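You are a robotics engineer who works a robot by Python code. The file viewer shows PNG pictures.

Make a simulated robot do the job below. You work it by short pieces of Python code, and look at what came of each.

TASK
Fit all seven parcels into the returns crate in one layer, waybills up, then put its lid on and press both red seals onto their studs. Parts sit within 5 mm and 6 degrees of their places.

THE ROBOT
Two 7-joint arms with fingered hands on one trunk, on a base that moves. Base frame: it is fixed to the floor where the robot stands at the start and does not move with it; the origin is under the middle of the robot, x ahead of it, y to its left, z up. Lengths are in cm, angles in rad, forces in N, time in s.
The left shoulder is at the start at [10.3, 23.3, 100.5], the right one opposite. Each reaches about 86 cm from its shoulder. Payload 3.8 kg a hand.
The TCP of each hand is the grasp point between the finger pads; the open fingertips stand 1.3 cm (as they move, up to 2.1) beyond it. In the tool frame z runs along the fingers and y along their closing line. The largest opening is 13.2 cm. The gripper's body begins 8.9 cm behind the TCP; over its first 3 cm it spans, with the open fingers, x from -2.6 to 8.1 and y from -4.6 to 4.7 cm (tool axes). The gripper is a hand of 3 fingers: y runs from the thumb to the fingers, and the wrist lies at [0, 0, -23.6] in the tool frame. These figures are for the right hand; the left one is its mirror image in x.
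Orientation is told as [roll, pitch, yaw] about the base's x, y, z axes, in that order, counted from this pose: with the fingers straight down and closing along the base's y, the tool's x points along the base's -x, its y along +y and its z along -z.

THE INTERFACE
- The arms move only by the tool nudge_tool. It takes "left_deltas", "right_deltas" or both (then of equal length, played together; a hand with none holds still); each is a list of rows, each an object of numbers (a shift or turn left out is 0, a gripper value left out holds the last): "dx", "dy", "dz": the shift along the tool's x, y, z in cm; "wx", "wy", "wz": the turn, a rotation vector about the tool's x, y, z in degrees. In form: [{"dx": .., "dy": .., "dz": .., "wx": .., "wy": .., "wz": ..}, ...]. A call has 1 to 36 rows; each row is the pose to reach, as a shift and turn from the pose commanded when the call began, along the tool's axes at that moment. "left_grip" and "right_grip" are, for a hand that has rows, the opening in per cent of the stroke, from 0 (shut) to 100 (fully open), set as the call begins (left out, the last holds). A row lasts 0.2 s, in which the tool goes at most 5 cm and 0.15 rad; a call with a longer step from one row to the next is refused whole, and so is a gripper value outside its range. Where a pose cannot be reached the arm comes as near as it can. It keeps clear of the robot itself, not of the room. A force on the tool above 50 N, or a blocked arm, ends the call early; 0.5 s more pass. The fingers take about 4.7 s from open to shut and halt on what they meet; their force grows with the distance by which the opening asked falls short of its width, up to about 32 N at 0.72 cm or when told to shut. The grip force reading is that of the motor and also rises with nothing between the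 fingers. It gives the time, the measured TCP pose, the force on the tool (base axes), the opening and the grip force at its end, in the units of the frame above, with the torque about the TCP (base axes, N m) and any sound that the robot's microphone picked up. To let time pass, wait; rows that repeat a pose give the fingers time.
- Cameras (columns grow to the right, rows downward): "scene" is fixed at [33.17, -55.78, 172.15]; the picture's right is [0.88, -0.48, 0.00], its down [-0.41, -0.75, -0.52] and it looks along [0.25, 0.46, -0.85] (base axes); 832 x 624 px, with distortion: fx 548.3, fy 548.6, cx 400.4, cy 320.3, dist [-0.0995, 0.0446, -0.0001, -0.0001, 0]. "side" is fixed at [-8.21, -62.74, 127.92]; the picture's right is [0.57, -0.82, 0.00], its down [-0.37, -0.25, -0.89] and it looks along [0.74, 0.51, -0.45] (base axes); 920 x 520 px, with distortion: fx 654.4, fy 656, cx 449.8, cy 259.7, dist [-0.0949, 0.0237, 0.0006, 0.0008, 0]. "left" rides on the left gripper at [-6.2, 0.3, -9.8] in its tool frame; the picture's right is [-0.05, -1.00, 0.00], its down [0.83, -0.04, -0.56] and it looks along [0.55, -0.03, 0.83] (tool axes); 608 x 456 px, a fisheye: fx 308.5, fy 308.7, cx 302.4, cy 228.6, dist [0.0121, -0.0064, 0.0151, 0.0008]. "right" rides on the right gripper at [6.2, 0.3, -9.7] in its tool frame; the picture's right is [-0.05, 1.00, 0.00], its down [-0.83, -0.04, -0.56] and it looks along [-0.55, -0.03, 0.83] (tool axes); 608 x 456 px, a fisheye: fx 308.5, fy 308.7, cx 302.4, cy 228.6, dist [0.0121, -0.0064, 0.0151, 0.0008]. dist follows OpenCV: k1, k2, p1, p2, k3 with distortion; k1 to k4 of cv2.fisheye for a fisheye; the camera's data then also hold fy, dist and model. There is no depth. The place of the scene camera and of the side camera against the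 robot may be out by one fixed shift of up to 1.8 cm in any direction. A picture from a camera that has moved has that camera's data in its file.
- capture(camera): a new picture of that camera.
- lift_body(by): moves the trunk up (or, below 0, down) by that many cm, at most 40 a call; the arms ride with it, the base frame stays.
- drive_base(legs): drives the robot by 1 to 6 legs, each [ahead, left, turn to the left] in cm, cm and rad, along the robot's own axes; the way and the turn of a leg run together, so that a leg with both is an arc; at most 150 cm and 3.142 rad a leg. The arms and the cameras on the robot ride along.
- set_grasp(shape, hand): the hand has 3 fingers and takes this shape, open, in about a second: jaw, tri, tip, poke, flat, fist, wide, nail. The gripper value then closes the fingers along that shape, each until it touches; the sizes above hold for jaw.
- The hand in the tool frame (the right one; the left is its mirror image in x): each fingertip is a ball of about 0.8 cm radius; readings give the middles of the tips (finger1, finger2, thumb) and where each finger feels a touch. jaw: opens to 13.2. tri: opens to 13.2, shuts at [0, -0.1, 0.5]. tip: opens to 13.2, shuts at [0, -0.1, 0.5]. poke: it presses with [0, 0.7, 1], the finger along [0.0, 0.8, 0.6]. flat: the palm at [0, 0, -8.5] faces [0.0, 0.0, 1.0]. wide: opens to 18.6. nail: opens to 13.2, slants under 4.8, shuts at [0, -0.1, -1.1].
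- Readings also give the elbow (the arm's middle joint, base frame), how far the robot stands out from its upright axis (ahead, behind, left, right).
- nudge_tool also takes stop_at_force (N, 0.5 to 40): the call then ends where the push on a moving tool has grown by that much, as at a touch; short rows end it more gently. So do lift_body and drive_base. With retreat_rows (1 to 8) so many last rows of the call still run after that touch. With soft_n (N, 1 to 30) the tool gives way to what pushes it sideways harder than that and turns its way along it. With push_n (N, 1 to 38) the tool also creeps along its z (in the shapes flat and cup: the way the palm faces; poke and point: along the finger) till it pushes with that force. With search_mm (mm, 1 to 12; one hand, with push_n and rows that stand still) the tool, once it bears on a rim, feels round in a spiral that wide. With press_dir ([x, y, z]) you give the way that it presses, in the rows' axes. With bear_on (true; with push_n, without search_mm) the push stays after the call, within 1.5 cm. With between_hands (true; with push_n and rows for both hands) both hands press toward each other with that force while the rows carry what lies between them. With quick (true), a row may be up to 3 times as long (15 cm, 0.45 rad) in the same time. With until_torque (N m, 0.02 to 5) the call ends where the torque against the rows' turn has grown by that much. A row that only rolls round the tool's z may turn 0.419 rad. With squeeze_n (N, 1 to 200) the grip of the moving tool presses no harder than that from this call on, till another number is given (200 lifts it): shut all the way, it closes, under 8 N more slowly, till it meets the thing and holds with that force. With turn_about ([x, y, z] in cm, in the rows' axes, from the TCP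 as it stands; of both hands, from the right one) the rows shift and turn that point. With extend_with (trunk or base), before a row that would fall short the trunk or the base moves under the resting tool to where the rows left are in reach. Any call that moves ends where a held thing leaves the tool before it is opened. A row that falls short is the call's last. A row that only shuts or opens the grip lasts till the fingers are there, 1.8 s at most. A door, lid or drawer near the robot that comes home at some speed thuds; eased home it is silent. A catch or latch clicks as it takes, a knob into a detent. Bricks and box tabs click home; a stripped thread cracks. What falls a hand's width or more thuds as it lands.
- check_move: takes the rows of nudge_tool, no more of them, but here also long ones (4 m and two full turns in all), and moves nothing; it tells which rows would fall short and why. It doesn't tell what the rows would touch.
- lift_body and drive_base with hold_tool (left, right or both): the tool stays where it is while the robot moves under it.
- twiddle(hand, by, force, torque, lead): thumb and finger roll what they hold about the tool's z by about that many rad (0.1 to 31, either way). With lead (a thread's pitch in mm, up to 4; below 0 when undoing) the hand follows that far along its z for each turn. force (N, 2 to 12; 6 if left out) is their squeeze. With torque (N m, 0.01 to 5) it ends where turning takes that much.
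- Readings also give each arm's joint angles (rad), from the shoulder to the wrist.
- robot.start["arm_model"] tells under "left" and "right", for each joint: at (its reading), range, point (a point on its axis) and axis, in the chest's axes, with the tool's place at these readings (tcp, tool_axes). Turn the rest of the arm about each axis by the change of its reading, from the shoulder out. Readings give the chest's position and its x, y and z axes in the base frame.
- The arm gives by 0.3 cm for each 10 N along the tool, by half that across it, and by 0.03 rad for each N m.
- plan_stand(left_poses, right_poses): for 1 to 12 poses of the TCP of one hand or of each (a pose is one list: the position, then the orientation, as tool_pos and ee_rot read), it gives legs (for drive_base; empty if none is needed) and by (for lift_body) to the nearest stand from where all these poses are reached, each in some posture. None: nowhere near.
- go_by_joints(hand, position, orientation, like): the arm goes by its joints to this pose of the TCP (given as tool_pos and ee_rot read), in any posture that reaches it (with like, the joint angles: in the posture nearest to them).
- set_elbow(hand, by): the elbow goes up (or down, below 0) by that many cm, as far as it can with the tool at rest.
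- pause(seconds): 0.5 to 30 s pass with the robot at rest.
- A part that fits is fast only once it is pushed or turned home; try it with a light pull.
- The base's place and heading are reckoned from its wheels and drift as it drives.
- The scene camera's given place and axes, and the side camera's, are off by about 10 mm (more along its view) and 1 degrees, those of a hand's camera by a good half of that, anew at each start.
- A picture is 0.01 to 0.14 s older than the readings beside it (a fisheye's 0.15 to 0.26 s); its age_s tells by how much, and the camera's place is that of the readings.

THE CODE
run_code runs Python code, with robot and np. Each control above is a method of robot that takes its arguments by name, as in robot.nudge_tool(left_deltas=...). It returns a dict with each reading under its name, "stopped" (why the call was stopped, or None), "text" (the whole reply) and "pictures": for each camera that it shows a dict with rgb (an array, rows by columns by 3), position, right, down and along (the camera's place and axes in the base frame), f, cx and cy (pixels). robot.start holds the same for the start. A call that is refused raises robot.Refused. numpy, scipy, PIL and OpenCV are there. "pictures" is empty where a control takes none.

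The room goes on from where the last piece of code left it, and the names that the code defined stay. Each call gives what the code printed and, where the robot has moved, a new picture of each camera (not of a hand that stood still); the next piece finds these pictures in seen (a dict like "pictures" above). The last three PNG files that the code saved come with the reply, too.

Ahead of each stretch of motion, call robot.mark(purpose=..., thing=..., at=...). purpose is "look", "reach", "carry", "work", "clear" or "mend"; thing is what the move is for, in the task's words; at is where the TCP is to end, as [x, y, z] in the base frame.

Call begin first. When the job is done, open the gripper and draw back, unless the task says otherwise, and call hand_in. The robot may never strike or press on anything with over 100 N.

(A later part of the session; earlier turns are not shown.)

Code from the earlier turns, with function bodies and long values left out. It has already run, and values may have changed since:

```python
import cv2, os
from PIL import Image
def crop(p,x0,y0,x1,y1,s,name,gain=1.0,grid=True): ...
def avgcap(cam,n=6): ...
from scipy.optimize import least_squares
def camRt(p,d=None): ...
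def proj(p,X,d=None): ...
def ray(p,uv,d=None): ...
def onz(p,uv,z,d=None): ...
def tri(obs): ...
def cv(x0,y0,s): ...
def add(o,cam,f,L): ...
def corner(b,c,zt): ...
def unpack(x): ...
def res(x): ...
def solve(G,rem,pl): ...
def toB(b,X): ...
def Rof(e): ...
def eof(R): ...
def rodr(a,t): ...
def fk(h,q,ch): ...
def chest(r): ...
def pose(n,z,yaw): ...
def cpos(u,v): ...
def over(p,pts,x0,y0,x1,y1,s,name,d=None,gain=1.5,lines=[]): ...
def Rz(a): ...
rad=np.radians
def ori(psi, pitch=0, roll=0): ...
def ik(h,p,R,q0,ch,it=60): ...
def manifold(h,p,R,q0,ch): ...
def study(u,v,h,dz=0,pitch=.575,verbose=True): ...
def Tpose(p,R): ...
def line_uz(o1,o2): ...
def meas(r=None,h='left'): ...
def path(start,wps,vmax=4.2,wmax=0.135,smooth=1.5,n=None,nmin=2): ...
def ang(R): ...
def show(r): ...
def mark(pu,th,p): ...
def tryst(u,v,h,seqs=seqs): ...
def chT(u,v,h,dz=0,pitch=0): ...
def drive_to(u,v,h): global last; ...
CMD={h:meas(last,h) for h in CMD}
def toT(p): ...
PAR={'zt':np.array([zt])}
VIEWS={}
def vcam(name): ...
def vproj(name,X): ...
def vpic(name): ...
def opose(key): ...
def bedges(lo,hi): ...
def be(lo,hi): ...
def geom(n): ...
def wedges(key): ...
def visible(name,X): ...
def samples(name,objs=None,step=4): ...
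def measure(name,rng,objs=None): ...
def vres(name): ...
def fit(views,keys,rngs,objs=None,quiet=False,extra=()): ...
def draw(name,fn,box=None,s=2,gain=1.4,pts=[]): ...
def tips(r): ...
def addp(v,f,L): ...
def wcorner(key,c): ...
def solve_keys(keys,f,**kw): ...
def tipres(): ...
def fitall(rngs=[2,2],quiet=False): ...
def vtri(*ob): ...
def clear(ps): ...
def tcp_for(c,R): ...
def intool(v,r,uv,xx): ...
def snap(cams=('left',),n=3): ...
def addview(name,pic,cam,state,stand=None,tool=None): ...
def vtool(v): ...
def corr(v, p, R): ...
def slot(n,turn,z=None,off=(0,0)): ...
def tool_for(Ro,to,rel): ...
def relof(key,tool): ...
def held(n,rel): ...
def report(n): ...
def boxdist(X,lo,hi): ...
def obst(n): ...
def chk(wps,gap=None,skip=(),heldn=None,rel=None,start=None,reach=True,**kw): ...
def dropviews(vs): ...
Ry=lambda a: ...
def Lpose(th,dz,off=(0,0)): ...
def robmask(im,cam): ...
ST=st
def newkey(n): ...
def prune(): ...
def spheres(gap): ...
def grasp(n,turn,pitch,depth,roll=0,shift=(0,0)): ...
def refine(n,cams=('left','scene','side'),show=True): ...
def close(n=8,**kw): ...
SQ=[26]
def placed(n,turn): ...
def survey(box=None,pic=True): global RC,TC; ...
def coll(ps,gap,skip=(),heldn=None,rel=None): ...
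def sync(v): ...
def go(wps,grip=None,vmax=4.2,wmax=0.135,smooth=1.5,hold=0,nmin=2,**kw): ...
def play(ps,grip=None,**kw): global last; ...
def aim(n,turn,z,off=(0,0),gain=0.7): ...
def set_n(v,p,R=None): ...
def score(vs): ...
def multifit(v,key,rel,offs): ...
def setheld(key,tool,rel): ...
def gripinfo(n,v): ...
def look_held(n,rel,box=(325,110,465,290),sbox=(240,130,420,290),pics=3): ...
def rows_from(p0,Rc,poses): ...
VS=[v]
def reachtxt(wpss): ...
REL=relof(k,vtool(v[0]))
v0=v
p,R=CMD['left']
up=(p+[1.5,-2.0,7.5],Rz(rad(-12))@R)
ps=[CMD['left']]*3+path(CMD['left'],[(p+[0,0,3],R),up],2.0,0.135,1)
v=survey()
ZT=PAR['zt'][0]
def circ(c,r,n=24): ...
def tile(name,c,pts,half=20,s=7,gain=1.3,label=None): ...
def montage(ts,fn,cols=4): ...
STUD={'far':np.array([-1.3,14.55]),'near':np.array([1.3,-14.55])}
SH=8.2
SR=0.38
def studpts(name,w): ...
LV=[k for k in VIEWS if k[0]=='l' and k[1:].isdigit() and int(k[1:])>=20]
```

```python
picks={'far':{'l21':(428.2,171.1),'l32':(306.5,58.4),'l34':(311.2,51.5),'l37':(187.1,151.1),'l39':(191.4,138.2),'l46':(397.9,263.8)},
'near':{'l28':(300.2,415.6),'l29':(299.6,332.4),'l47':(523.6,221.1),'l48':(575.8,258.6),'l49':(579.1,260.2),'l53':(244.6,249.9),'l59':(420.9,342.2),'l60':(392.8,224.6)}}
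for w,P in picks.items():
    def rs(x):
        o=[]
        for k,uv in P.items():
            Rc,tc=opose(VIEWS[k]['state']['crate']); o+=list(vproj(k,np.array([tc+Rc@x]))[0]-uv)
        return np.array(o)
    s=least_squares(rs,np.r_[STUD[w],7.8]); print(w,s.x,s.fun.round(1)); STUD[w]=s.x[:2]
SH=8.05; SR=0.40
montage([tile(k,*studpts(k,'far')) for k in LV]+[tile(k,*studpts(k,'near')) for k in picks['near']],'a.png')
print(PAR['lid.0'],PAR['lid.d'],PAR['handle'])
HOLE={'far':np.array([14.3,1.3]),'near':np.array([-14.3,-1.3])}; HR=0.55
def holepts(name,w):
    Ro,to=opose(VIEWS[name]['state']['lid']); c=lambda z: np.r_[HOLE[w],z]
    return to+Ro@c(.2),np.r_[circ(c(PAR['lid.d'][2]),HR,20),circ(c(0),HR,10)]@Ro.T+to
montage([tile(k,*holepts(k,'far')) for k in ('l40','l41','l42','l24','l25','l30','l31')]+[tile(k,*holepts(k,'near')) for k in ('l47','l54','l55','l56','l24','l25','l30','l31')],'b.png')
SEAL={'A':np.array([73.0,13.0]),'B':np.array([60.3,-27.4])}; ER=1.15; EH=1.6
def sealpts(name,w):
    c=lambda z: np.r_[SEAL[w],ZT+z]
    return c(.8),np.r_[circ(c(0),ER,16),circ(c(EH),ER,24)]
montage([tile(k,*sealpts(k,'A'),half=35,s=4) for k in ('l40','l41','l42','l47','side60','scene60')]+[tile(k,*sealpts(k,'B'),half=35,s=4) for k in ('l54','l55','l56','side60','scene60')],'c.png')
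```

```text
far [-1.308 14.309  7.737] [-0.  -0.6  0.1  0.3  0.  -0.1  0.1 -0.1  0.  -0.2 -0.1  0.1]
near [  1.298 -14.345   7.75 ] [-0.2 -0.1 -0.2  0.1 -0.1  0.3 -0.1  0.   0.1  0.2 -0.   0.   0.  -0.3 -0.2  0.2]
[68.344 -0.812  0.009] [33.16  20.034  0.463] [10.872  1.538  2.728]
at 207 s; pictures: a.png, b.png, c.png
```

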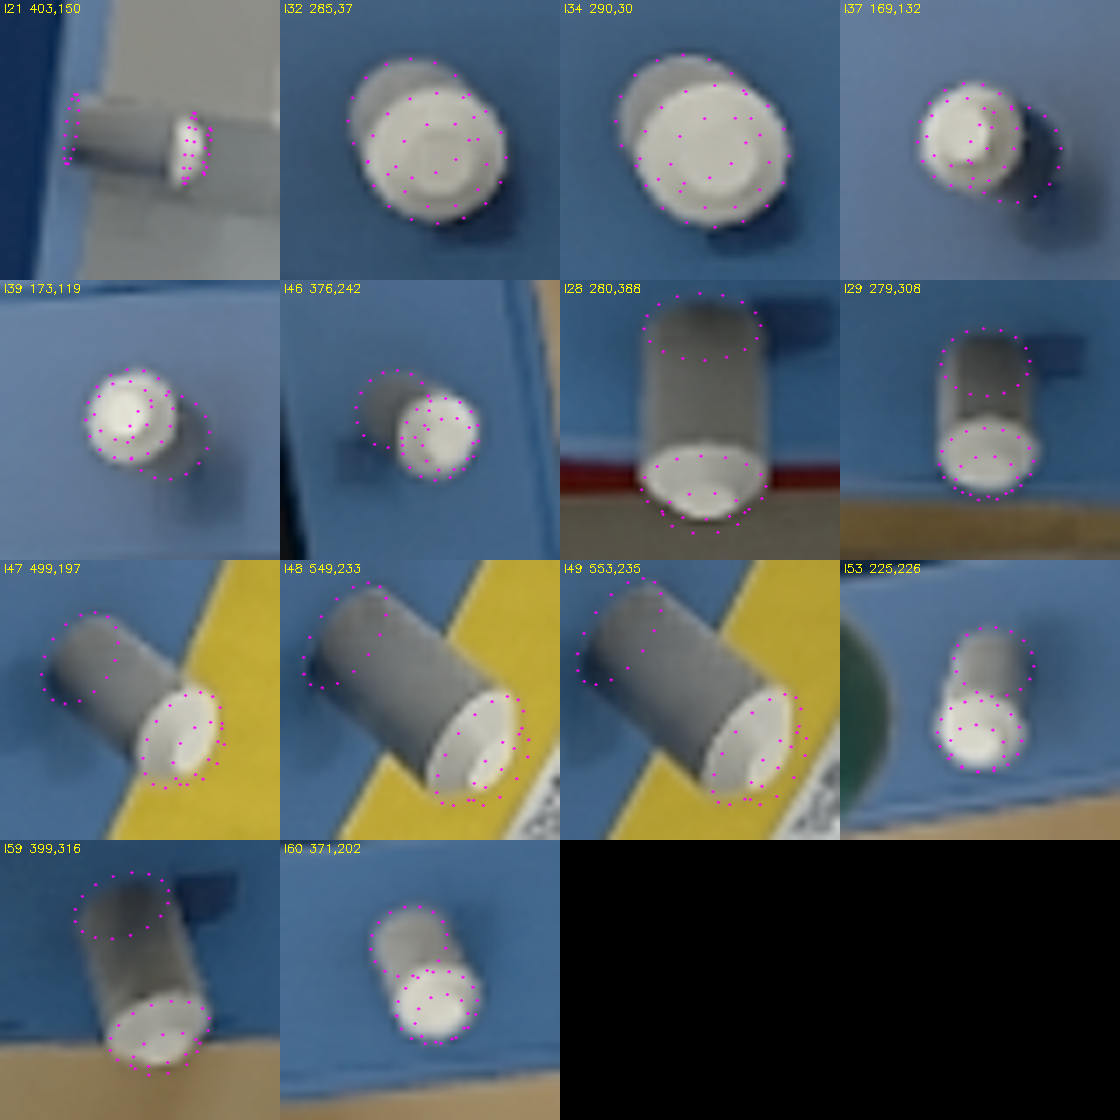

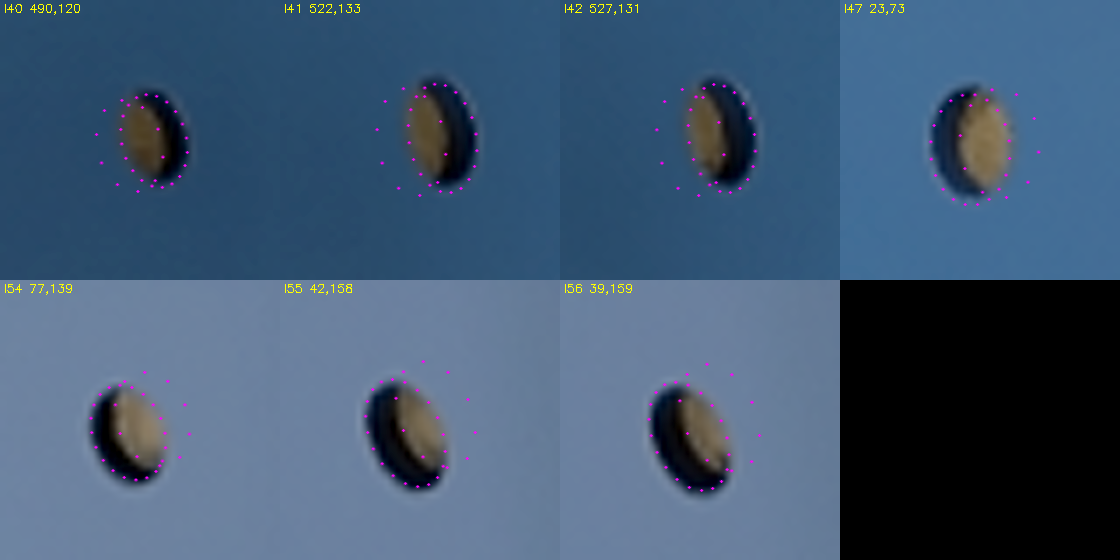

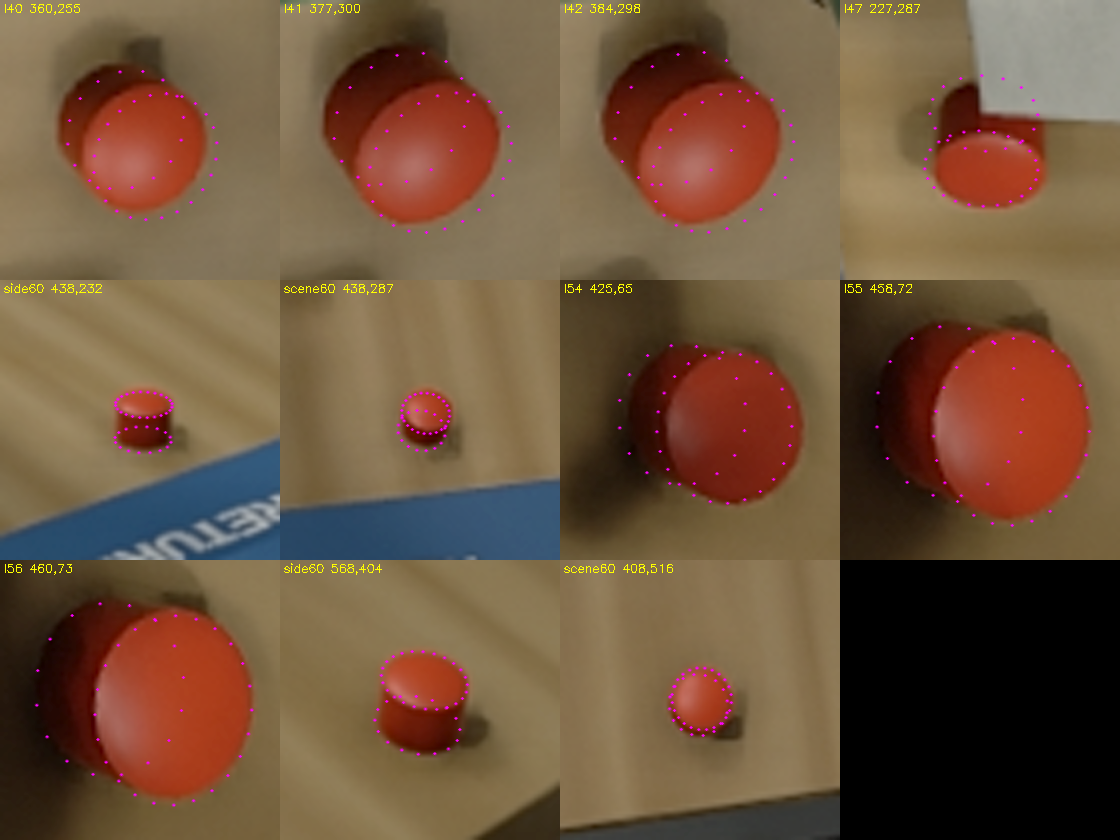

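```python
STUD={'far':np.array([-1.3,14.32]),'near':np.array([1.3,-14.33])}; SH=7.94
SEAL={'A':np.array([73.12,13.15]),'B':np.array([60.33,-27.45])}; ER=1.1
def lidgrasp(zc=1.8,pitch=0,roll=-1.5):
    Ro,to=opose(ST['lid']); R=ori(np.degrees(PAR[ST['lid']][2]),pitch,roll); return tcp_for(to+[0,0,zc],R),R
G=lidgrasp(); rel=relof(ST['lid'],G); pre=(G[0]+[0,0,3.8],G[1])
w1=[(np.array([66.5,4,89.]),ori(10,0,-1.5)),pre,G]
chk(w1,gap=3.6,skip=('lid',),smooth=3)
def lidcarry(G,rel):
    H=tool_for(*slot('lid',90,9.3),rel); p,R=G
    return [(p+[-0.7,0,4],R),(np.array([64.5,3,p[2]+10]),Rz(rad(15))@R),(np.array([61.5,25,p[2]+10.8]),Rz(rad(62))@R),(H[0]+[0,-1.5,1.2],H[1]),H]
w2=lidcarry(G,rel)
chk(w2,gap=1.3,heldn='lid',rel=rel,start=G,vmax=2.4,reach=False)
print(reachtxt(w1+w2+[tool_for(*slot('lid',90,6.5),rel)]))
```

```text
13 {'hand-table': (0.76, 59)} every row is in reach
24 {'hand-table': (1.08, 0), 'held-table': (0.29, 0), 'held-crate': (1.1, 59)} 
every row is in reach
at 207 s; pictures: scene, side
```

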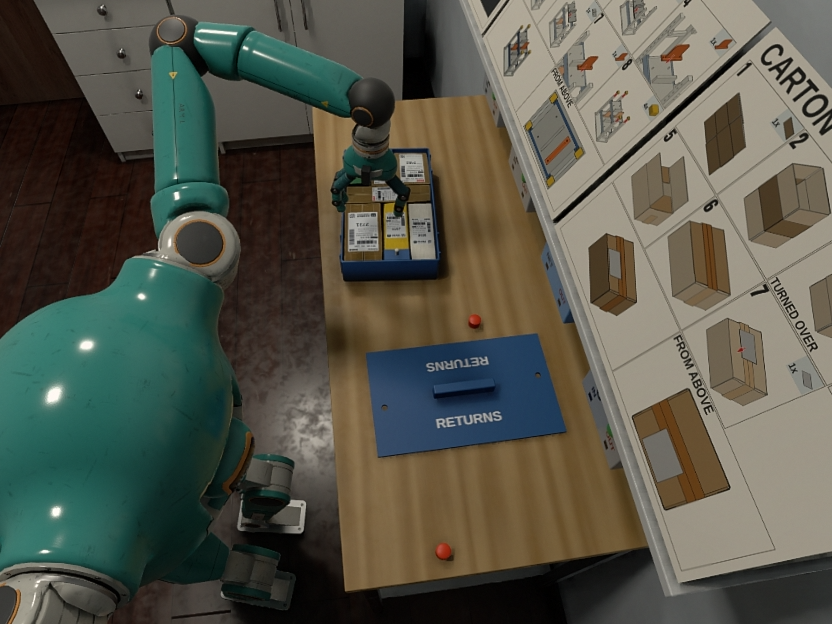

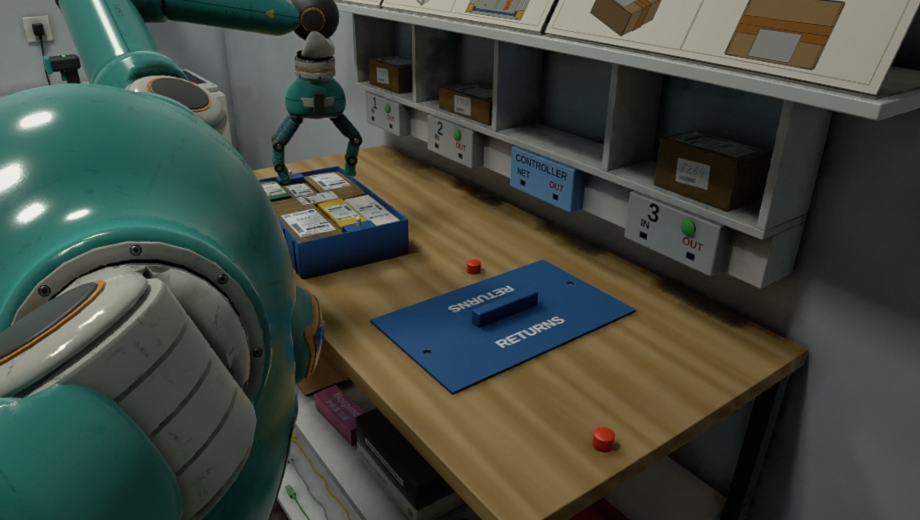

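```python
mark('reach','crate lid',G[0])
r=go(w1[:2],grip=28,vmax=3.8,smooth=3)
v=refine('lid'); sync(v[0]); print(PAR[ST['lid']]); gripinfo('lid',v[0]); VS.append(v)
crop(VIEWS[v[1]]['p'],325,130,465,290,7,'b.png',1.3); crop(VIEWS[v[2]]['p'],240,140,420,290,6,'c.png',1.3)
```

```text
t 209.8 stopped None | p [68.43 -1.15 84.05] ori [ 0.41  0.11 -2.01] | cmd-p [-0.08  0.37 -0.02] F [ 0.2 -0.  -0.1] gap 3.63 0.1
   tips [[-1.21, 2.63, 0.41], [1.22, 2.62, 0.42], [-0.03, -2.76, 0.38]] q [1.773, 1.196, -1.25, 1.911, -1.553, 1.536, -0.232] elbow [ 58.  26. 110.] chest [15.14, -17.47, 108.02]
    left joints allow a turn about the tool's z of [2.618, -3.142]
    stops so far 1
{'l61': (255, 0.23), 'scene61': (459, 0.23), 'side61': (614, 0.2)}
lid.0 [68.348 -0.806  0.009] +- [0.014 0.013 0.001]
vis-cmd [ 0.046 -0.4    0.186] [ 0.621  0.072 -2.039]
sync: cmd ori [ 0.441 -0.06  -1.335] vis [ 0.621  0.072 -2.039]
[68.348 -0.806  0.009]
tips in parcel (x,y,depth) [[1.24, 2.28, 5.49], [-1.19, 2.26, 5.48], [0.07, -3.11, 5.33]]
at 210 s; pictures: scene, left, side, a.png, b.png, c.png
```

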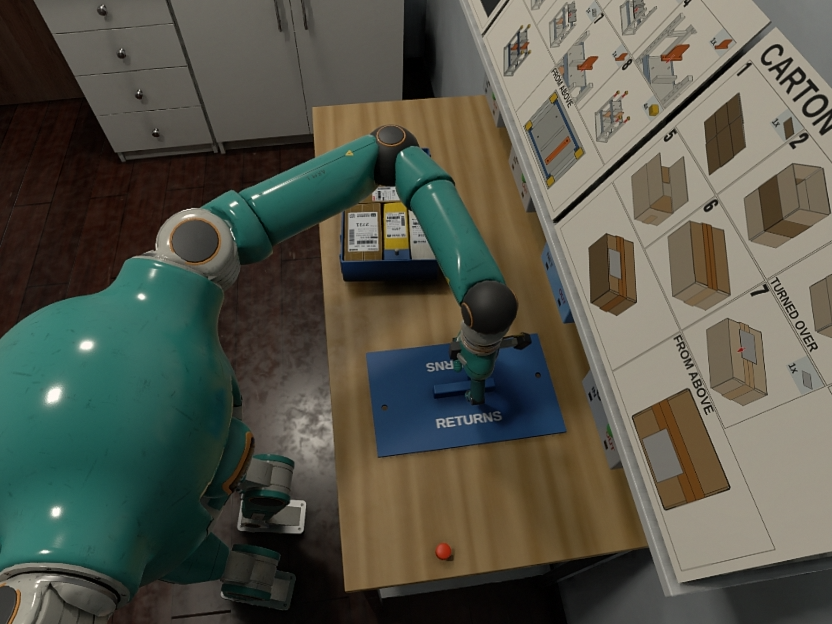

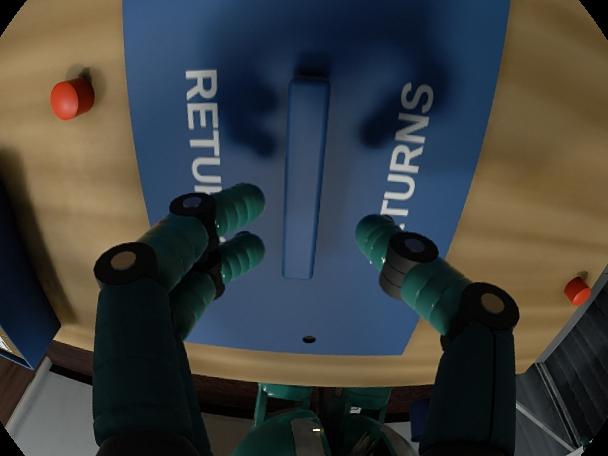

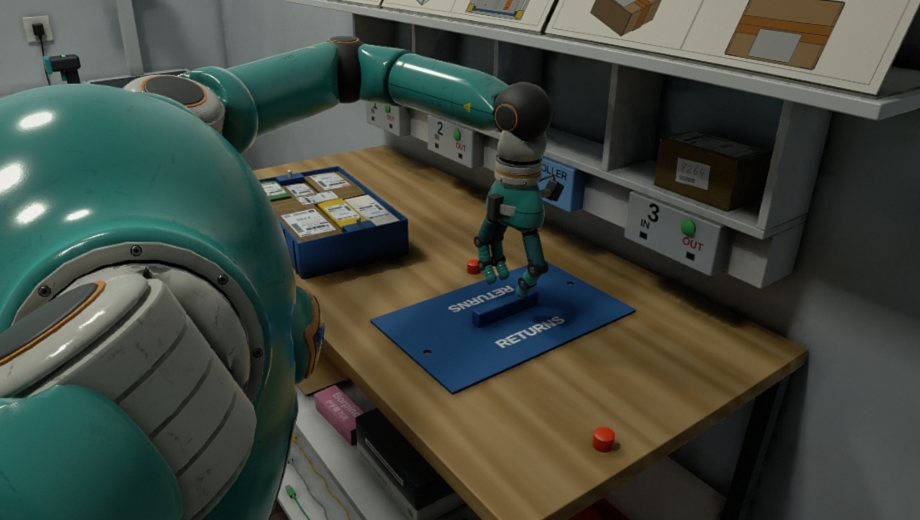

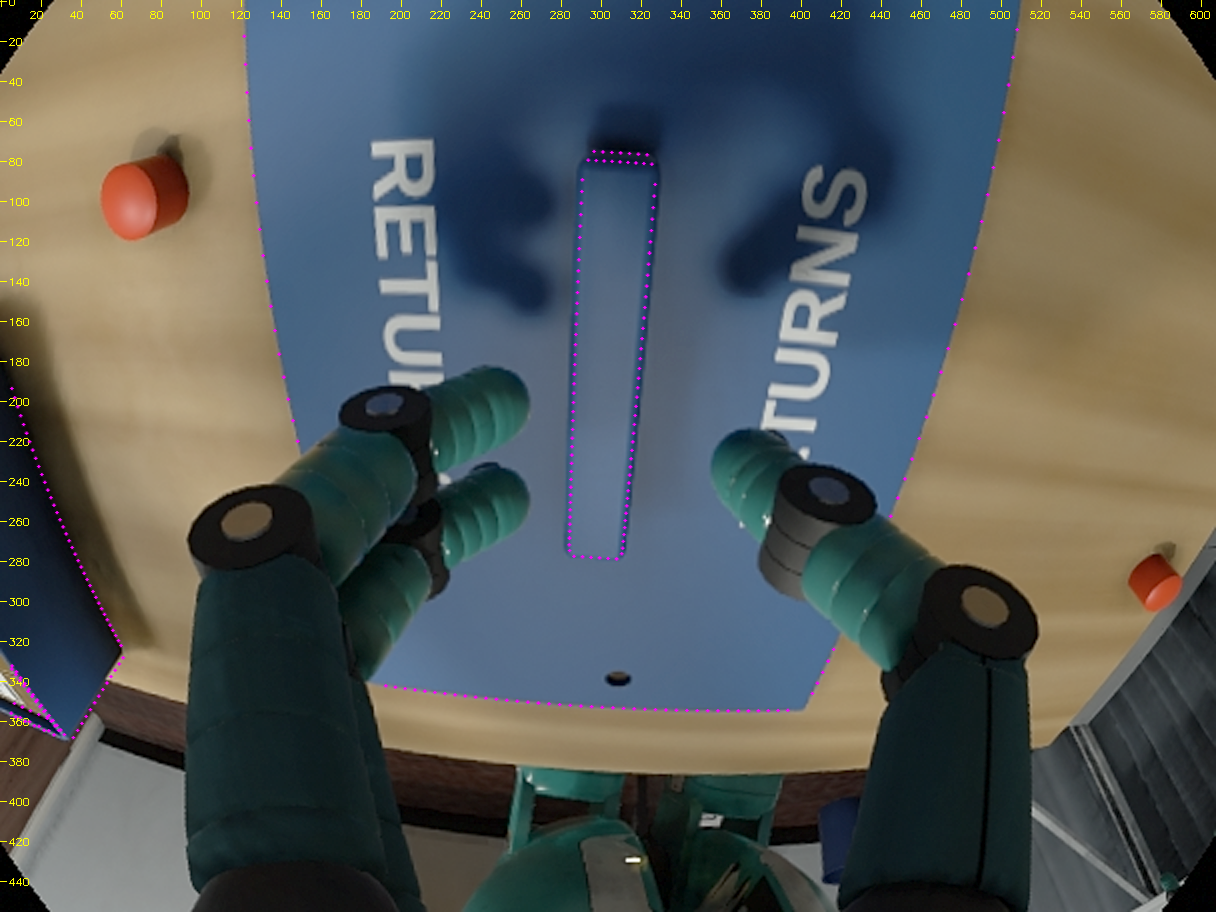

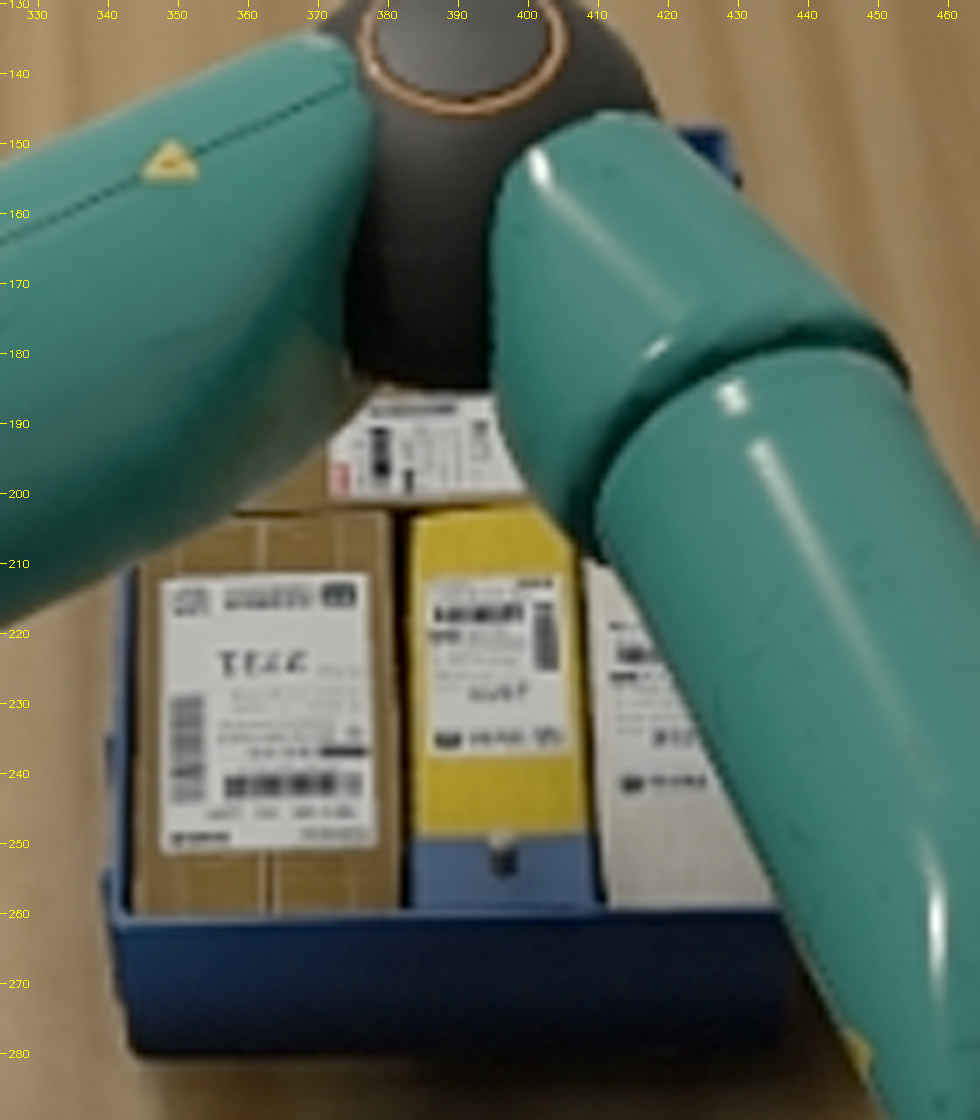

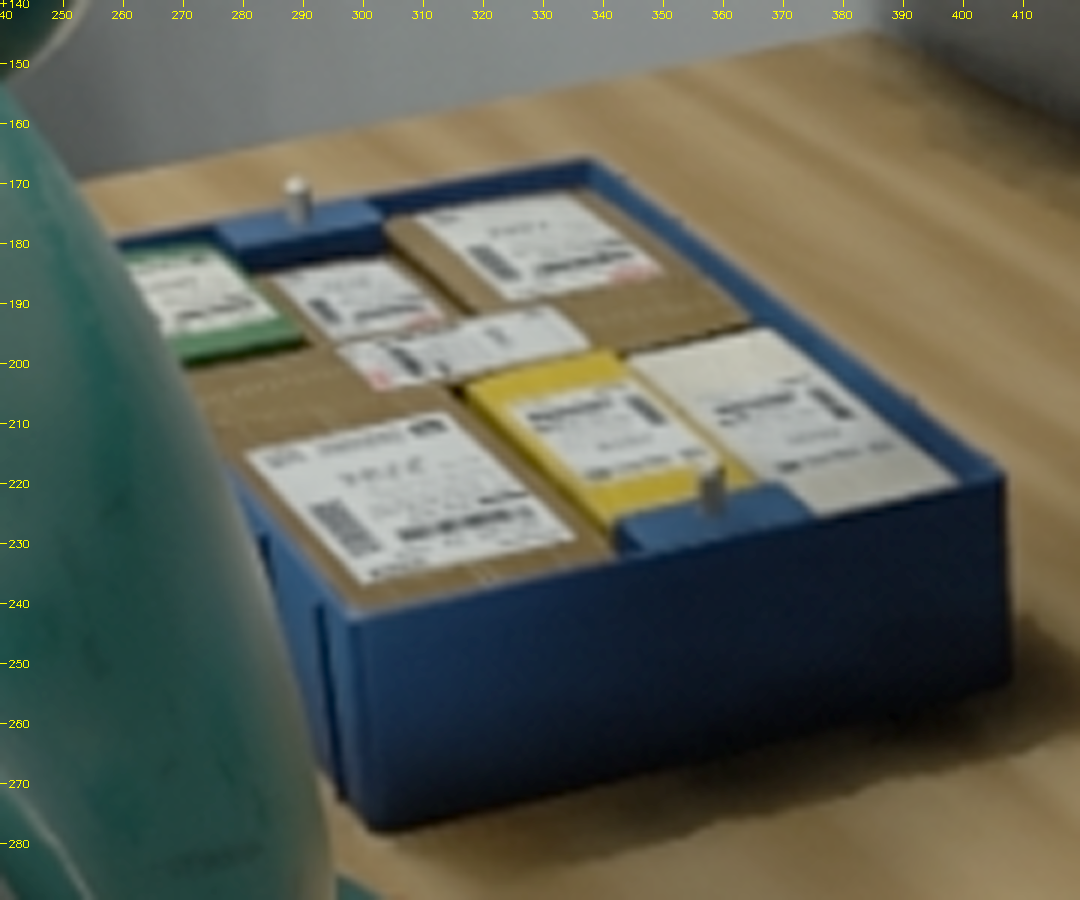

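```python
G=lidgrasp(1.9,0,-1.0)
r=go([G],vmax=1.1,smooth=0)
v=refine('lid',show=False); sync(v[0]); gripinfo('lid',v[0]); VS.append(v)
e=G[0]-CMD['left'][0]; print('err',e); e[2]=0
tg=(CMD['left'][0]+(0.7*e if np.abs(e).max()>0.2 else 0),CMD['left'][1])
r=play([tg]*2,grip=0)
if r['left_finger_force']<0.85*SQ[0]: r=play([CMD['left']]*3)
if r['left_finger_force']<0.85*SQ[0]: r=play([CMD['left']]*2)
k=newkey('lid'); v=refine('lid'); REL=relof(k,vtool(v[0])); sync(v[0]); gripinfo('lid',v[0])
```

```text
t 211.3 stopped None | p [68.6  -0.54 80.13] ori [ 0.35  0.06 -1.38] | cmd-p [-0.25 -0.22  0.2 ] F [ 0.  -0.1  0.4] gap 3.63 0.0
   tips [[-1.21, 2.63, 0.41], [1.22, 2.62, 0.42], [-0.03, -2.76, 0.38]] q [1.698, 1.19, -1.274, 1.908, -1.621, 1.464, -0.243] elbow [ 58.  27. 108.] chest [15.14, -17.48, 108.02]
    left joints allow a turn about the tool's z of [2.618, -3.142]
    stops so far 1
{'l62': (199, 0.19), 'scene62': (442, 0.21), 'side62': (594, 0.18)}
lid.0 [68.346 -0.806  0.01 ] +- [0.014 0.013 0.001]
vis-cmd [ 0.219  0.108 -0.004] [ 0.467 -0.003 -1.375]
sync: cmd ori [ 0.494 -0.066 -1.087] vis [ 0.467 -0.003 -1.375]
tips in parcel (x,y,depth) [[1.44, 2.78, 1.57], [-0.99, 2.78, 1.56], [0.25, -2.6, 1.47]]
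err [-0.219 -0.108  0.004]
t 212.2 stopped None | p [68.24 -0.49 80.19] ori [ 0.35  0.06 -1.26] | cmd-p [ 0.18 -0.24  0.14] F [-0.4 -0.8  1.2] gap 1.82 0.1
   tips [[-1.22, 1.72, 0.48], [1.15, 1.74, 0.44], [0.12, -1.85, 0.48]] q [1.696, 1.194, -1.272, 1.918, -1.621, 1.463, -0.236] elbow [ 58.  27. 108.] chest [15.14, -17.48, 108.02]
    left_touch [None, None, [0.0, -1.01, 0.53]]
    left joints allow a turn about the tool's z of [2.618, -3.142]
    stops so far 1
t 213.0 stopped None | p [68.2  -0.66 80.11] ori [ 0.35  0.06 -1.38] | cmd-p [ 0.22 -0.07  0.22] F [-0.1  0.6  1.5] gap 1.37 26.1
   tips [[-1.21, 1.34, 0.51], [1.19, 1.49, 0.46], [-0.09, -1.52, 0.42]] q [1.696, 1.19, -1.274, 1.916, -1.623, 1.464, -0.234] elbow [ 58.  27. 108.] chest [15.15, -17.48, 108.02]
    left_mean force [0.13, -0.15, 0.0]
    left_touch [[-1.12, 0.93, 0.57], [1.14, 0.92, 0.5], [-0.01, -0.89, 0.42]]
    right_mean force [0.0, 0.16, 0.0]
    left joints allow a turn about the tool's z of [2.618, -3.142]
    stops so far 1
{'l63': (161, 0.13), 'scene63': (445, 0.22), 'side63': (599, 0.18)}
lid.k69 [68.336 -0.733  0.009] +- [0.014 0.014 0.001]
vis-cmd [-0.101 -0.034 -0.265] [ 0.477 -0.024 -1.418]
sync: cmd ori [ 0.491 -0.063 -1.139] vis [ 0.477 -0.024 -1.418]
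tips in parcel (x,y,depth) [[1.19, 1.32, 1.17], [-1.21, 1.47, 1.23], [0.06, -1.54, 1.19]]
at 213 s; pictures: scene, left, side, a.png
```

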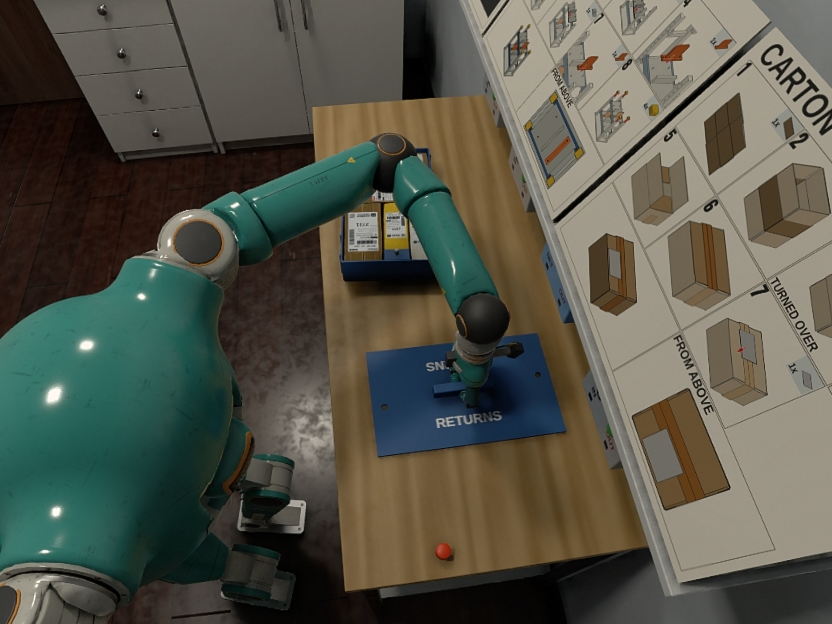

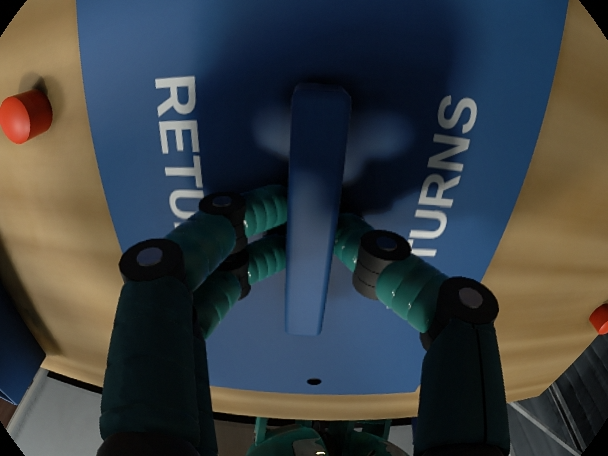

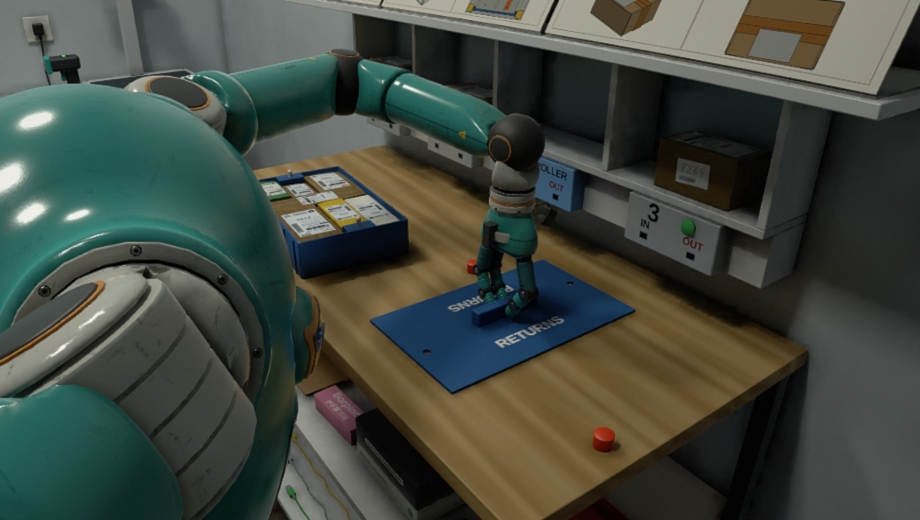

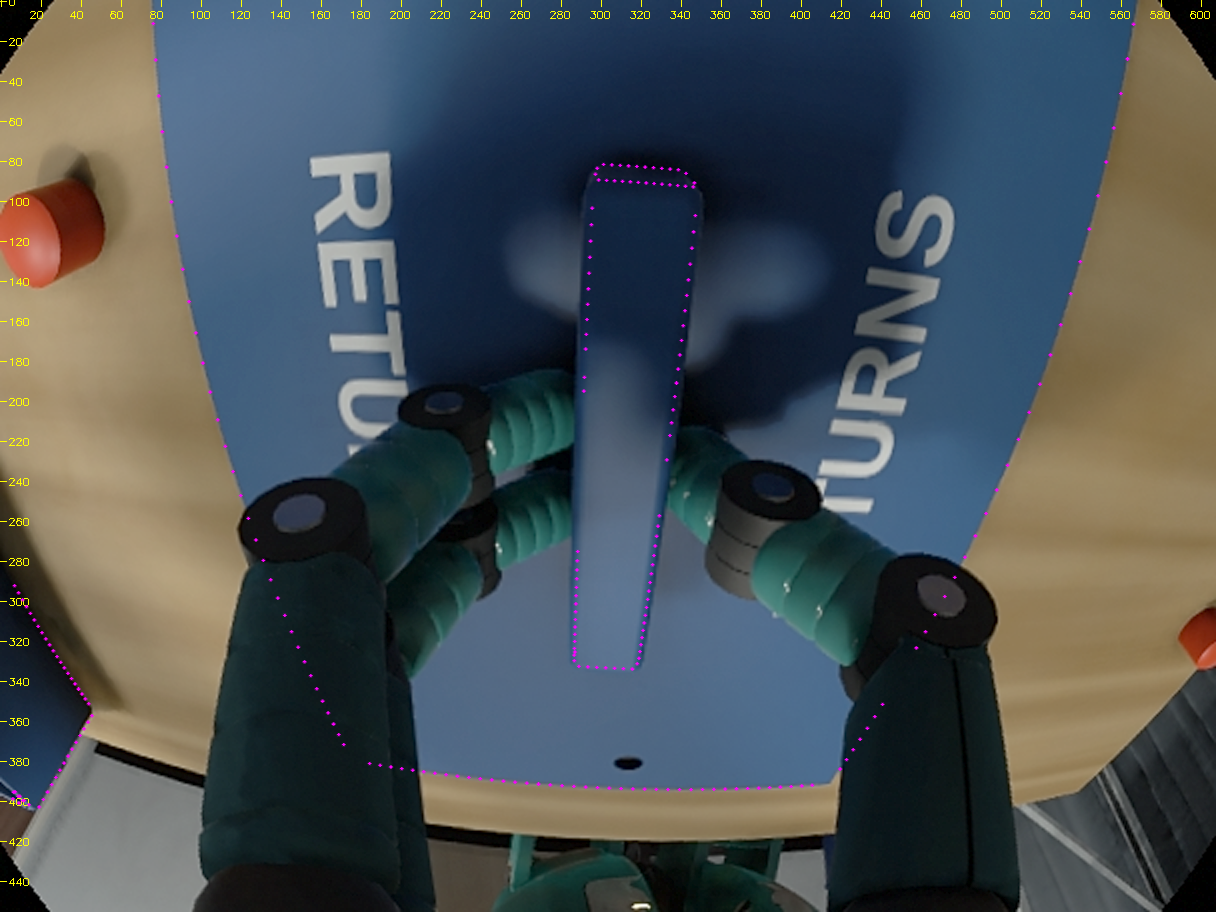

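```python
VL=v; REL0=REL
G=CMD['left']; w2=lidcarry(G,REL)
mark('carry','crate lid',tool_for(*slot('lid',90,6.5),REL)[0])
r=go([w2[0]],vmax=1.6,smooth=0)
v=look_held('lid',REL,box=(340,300,590,470),sbox=(350,230,650,400),pics=1)
Ro,to=opose(ST['lid']); print('tilt',np.degrees(Ro[:2,2]),to)
draw(v[2],'b.png',(350,220,650,400),4)
```

```text
t 214.3 stopped None | p [67.69 -0.49 84.21] ori [ 0.46  0.06 -1.26] | cmd-p [-0.08 -0.28 -0.15] F [-0.6  0.3 -3.4] gap 1.39 26.0
   tips [[-1.21, 1.34, 0.51], [1.19, 1.49, 0.46], [-0.09, -1.52, 0.42]] q [1.752, 1.225, -1.227, 1.953, -1.552, 1.532, -0.22] elbow [ 58.  27. 110.] chest [15.15, -17.48, 108.02]
    left_touch [[-1.21, 0.95, 0.45], [1.22, 0.92, 0.49], [0.05, -0.9, 0.41]]
    left joints allow a turn about the tool's z of [2.793, -3.142]
    stops so far 1
[(924, [0.04, -0.2, -0.08]), (924, [0.04, -0.2, -0.08]), (924, [0.04, -0.2, -0.08]), (924, [0.04, -0.2, -0.08]), (923, [0.03, -0.2, -0.08])]
lid off [ 11.9  -40.97] z 4.07 yaw 5.69 lean(u,v) [-0.4  0.6]
in-hand change [-0.004 -0.026 -0.185] [ 0.332 -0.319  0.065] vis-meas [ 0.028 -0.164 -0.262]
tilt [-0.313  0.668] [67.747 -0.662 82.021]
at 214 s; pictures: scene, left, side, a.png, b.png
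```

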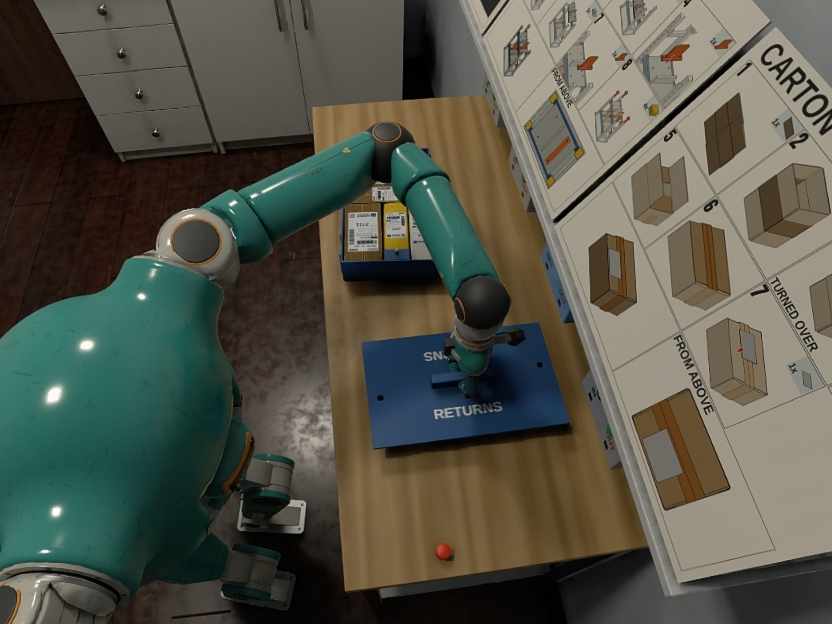

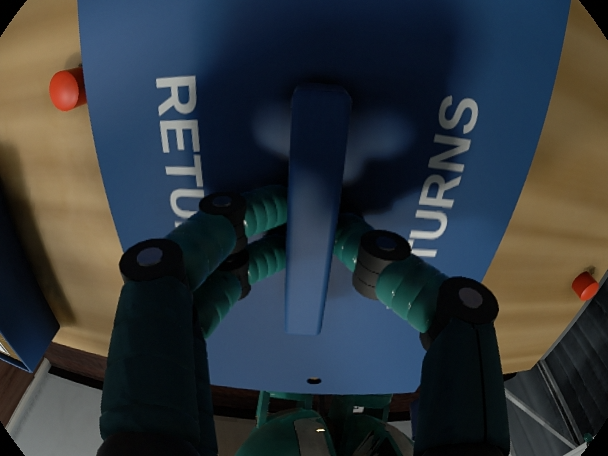

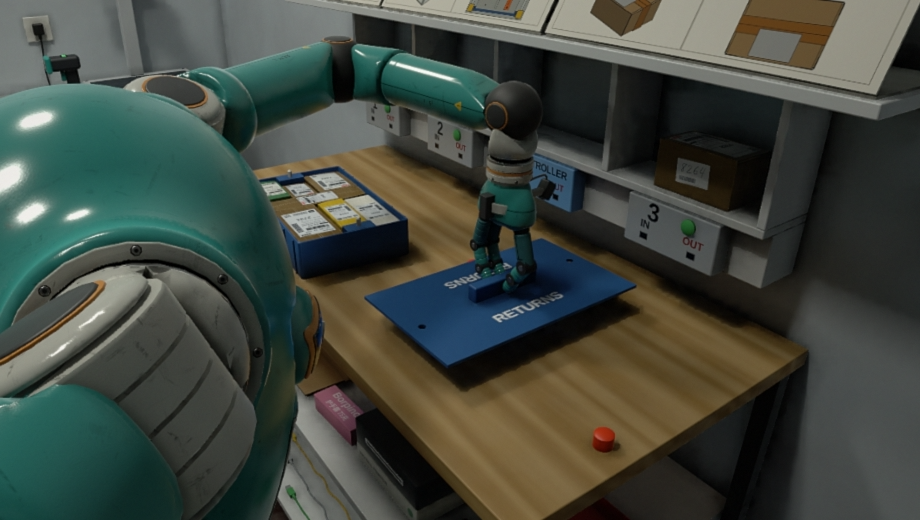

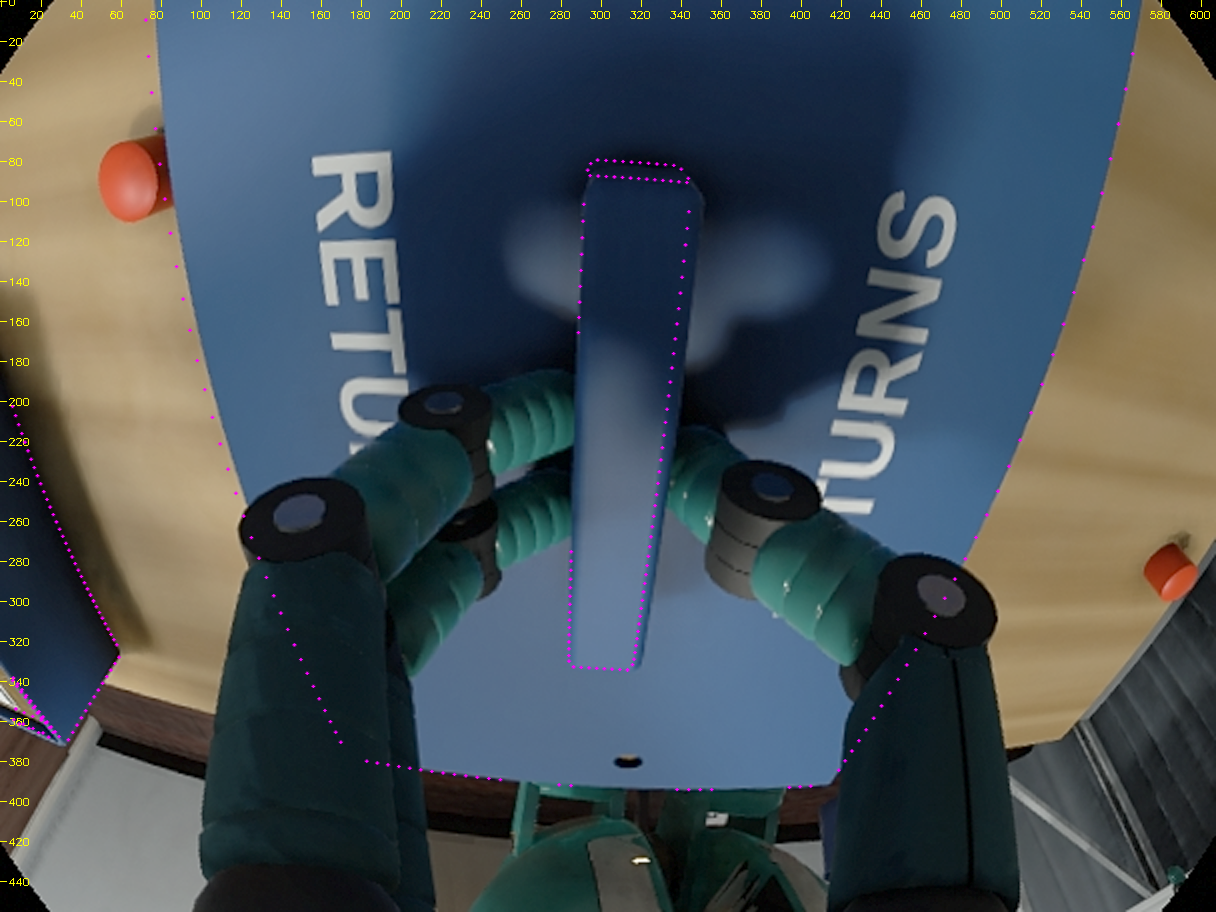

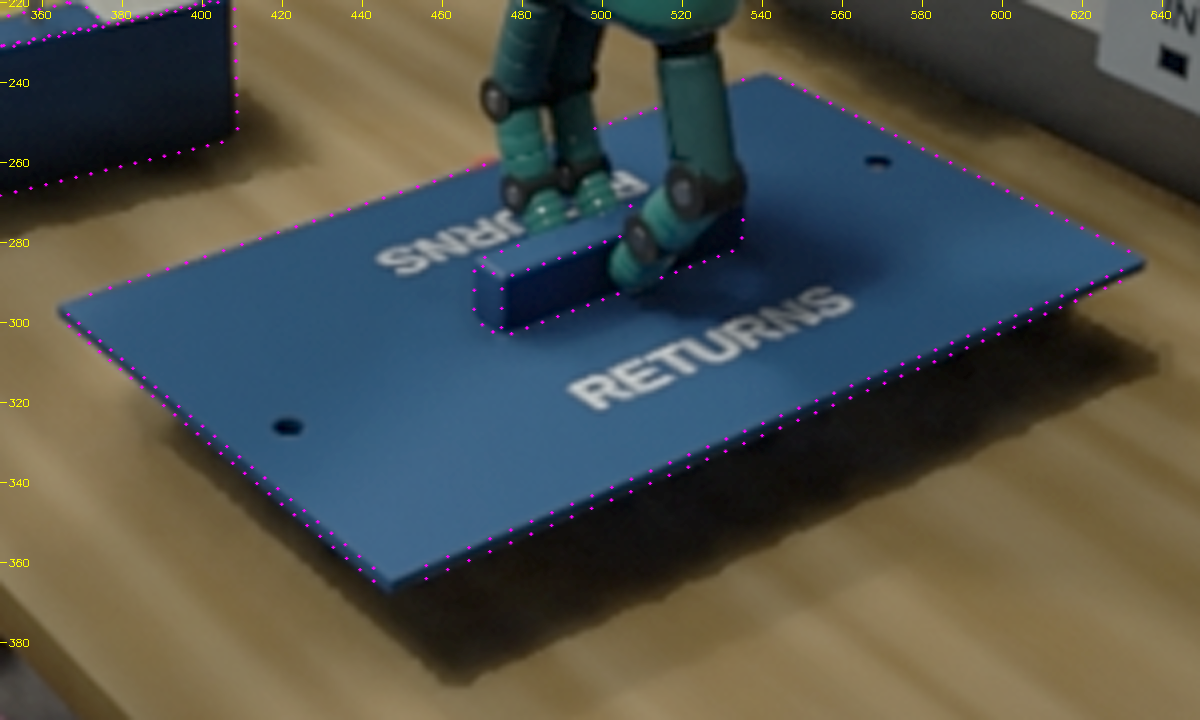

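```python
dropviews(v)
chk(w2[1:],heldn='lid',rel=REL,vmax=2.4,wmax=0.1,smooth=2)
r=go(w2[1:],vmax=2.4,wmax=0.1,smooth=2)
v=look_held('lid',REL,box=(320,110,465,290),sbox=(240,130,425,290))
def lidrep():
    Ro,to=opose(ST['lid']); Rc,tc=opose(ST['crate'])
    for w in ('far','near'):
        q=Rc.T@(to+Ro@np.r_[HOLE[w],0]-tc); print(w,'hole-stud',(q[:2]-STUD[w]).round(2),'z',round(q[2],2))
lidrep()
```

```text
22 {'held-crate': (1.1, 59)} every row is in reach
t 219.2 stopped None | p [59.76 41.38 89.54] ori [84.63 -0.23 -1.32] | cmd-p [-0.04 -0.17 -0.18] F [-1.  -1.5 -3.3] gap 1.34 26.5
   tips [[-1.21, 1.34, 0.51], [1.19, 1.49, 0.46], [-0.09, -1.52, 0.42]] q [1.573, 2.272, -1.457, 1.81, -1.194, 1.299, -0.005] elbow [ 31.  41. 121.] chest [15.15, -17.46, 108.05]
    left_touch [[-1.19, 0.9, 0.47], [1.08, 0.99, 0.45], [0.01, -0.92, 0.34]]
    left joints allow a turn about the tool's z of [2.967, -3.142]
    stops so far 1
[(458, [0.03, 0.16, -0.12]), (458, [0.03, 0.16, -0.12]), (458, [0.03, 0.16, -0.12]), (458, [0.03, 0.16, -0.12]), (458, [0.03, 0.16, -0.12])]
lid off [0.04 0.34] z 9.36 yaw -0.05 lean(u,v) [-0.1 -0.3]
in-hand change [-0.04  -0.1    0.113] [-0.108 -0.206  0.048] vis-meas [-0.071  0.127 -0.003]
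far hole-stud [0.06 0.32] z 9.44
near hole-stud [0.03 0.37] z 9.28
at 219 s; pictures: scene, left, side, a.png, b.png, c.png
```

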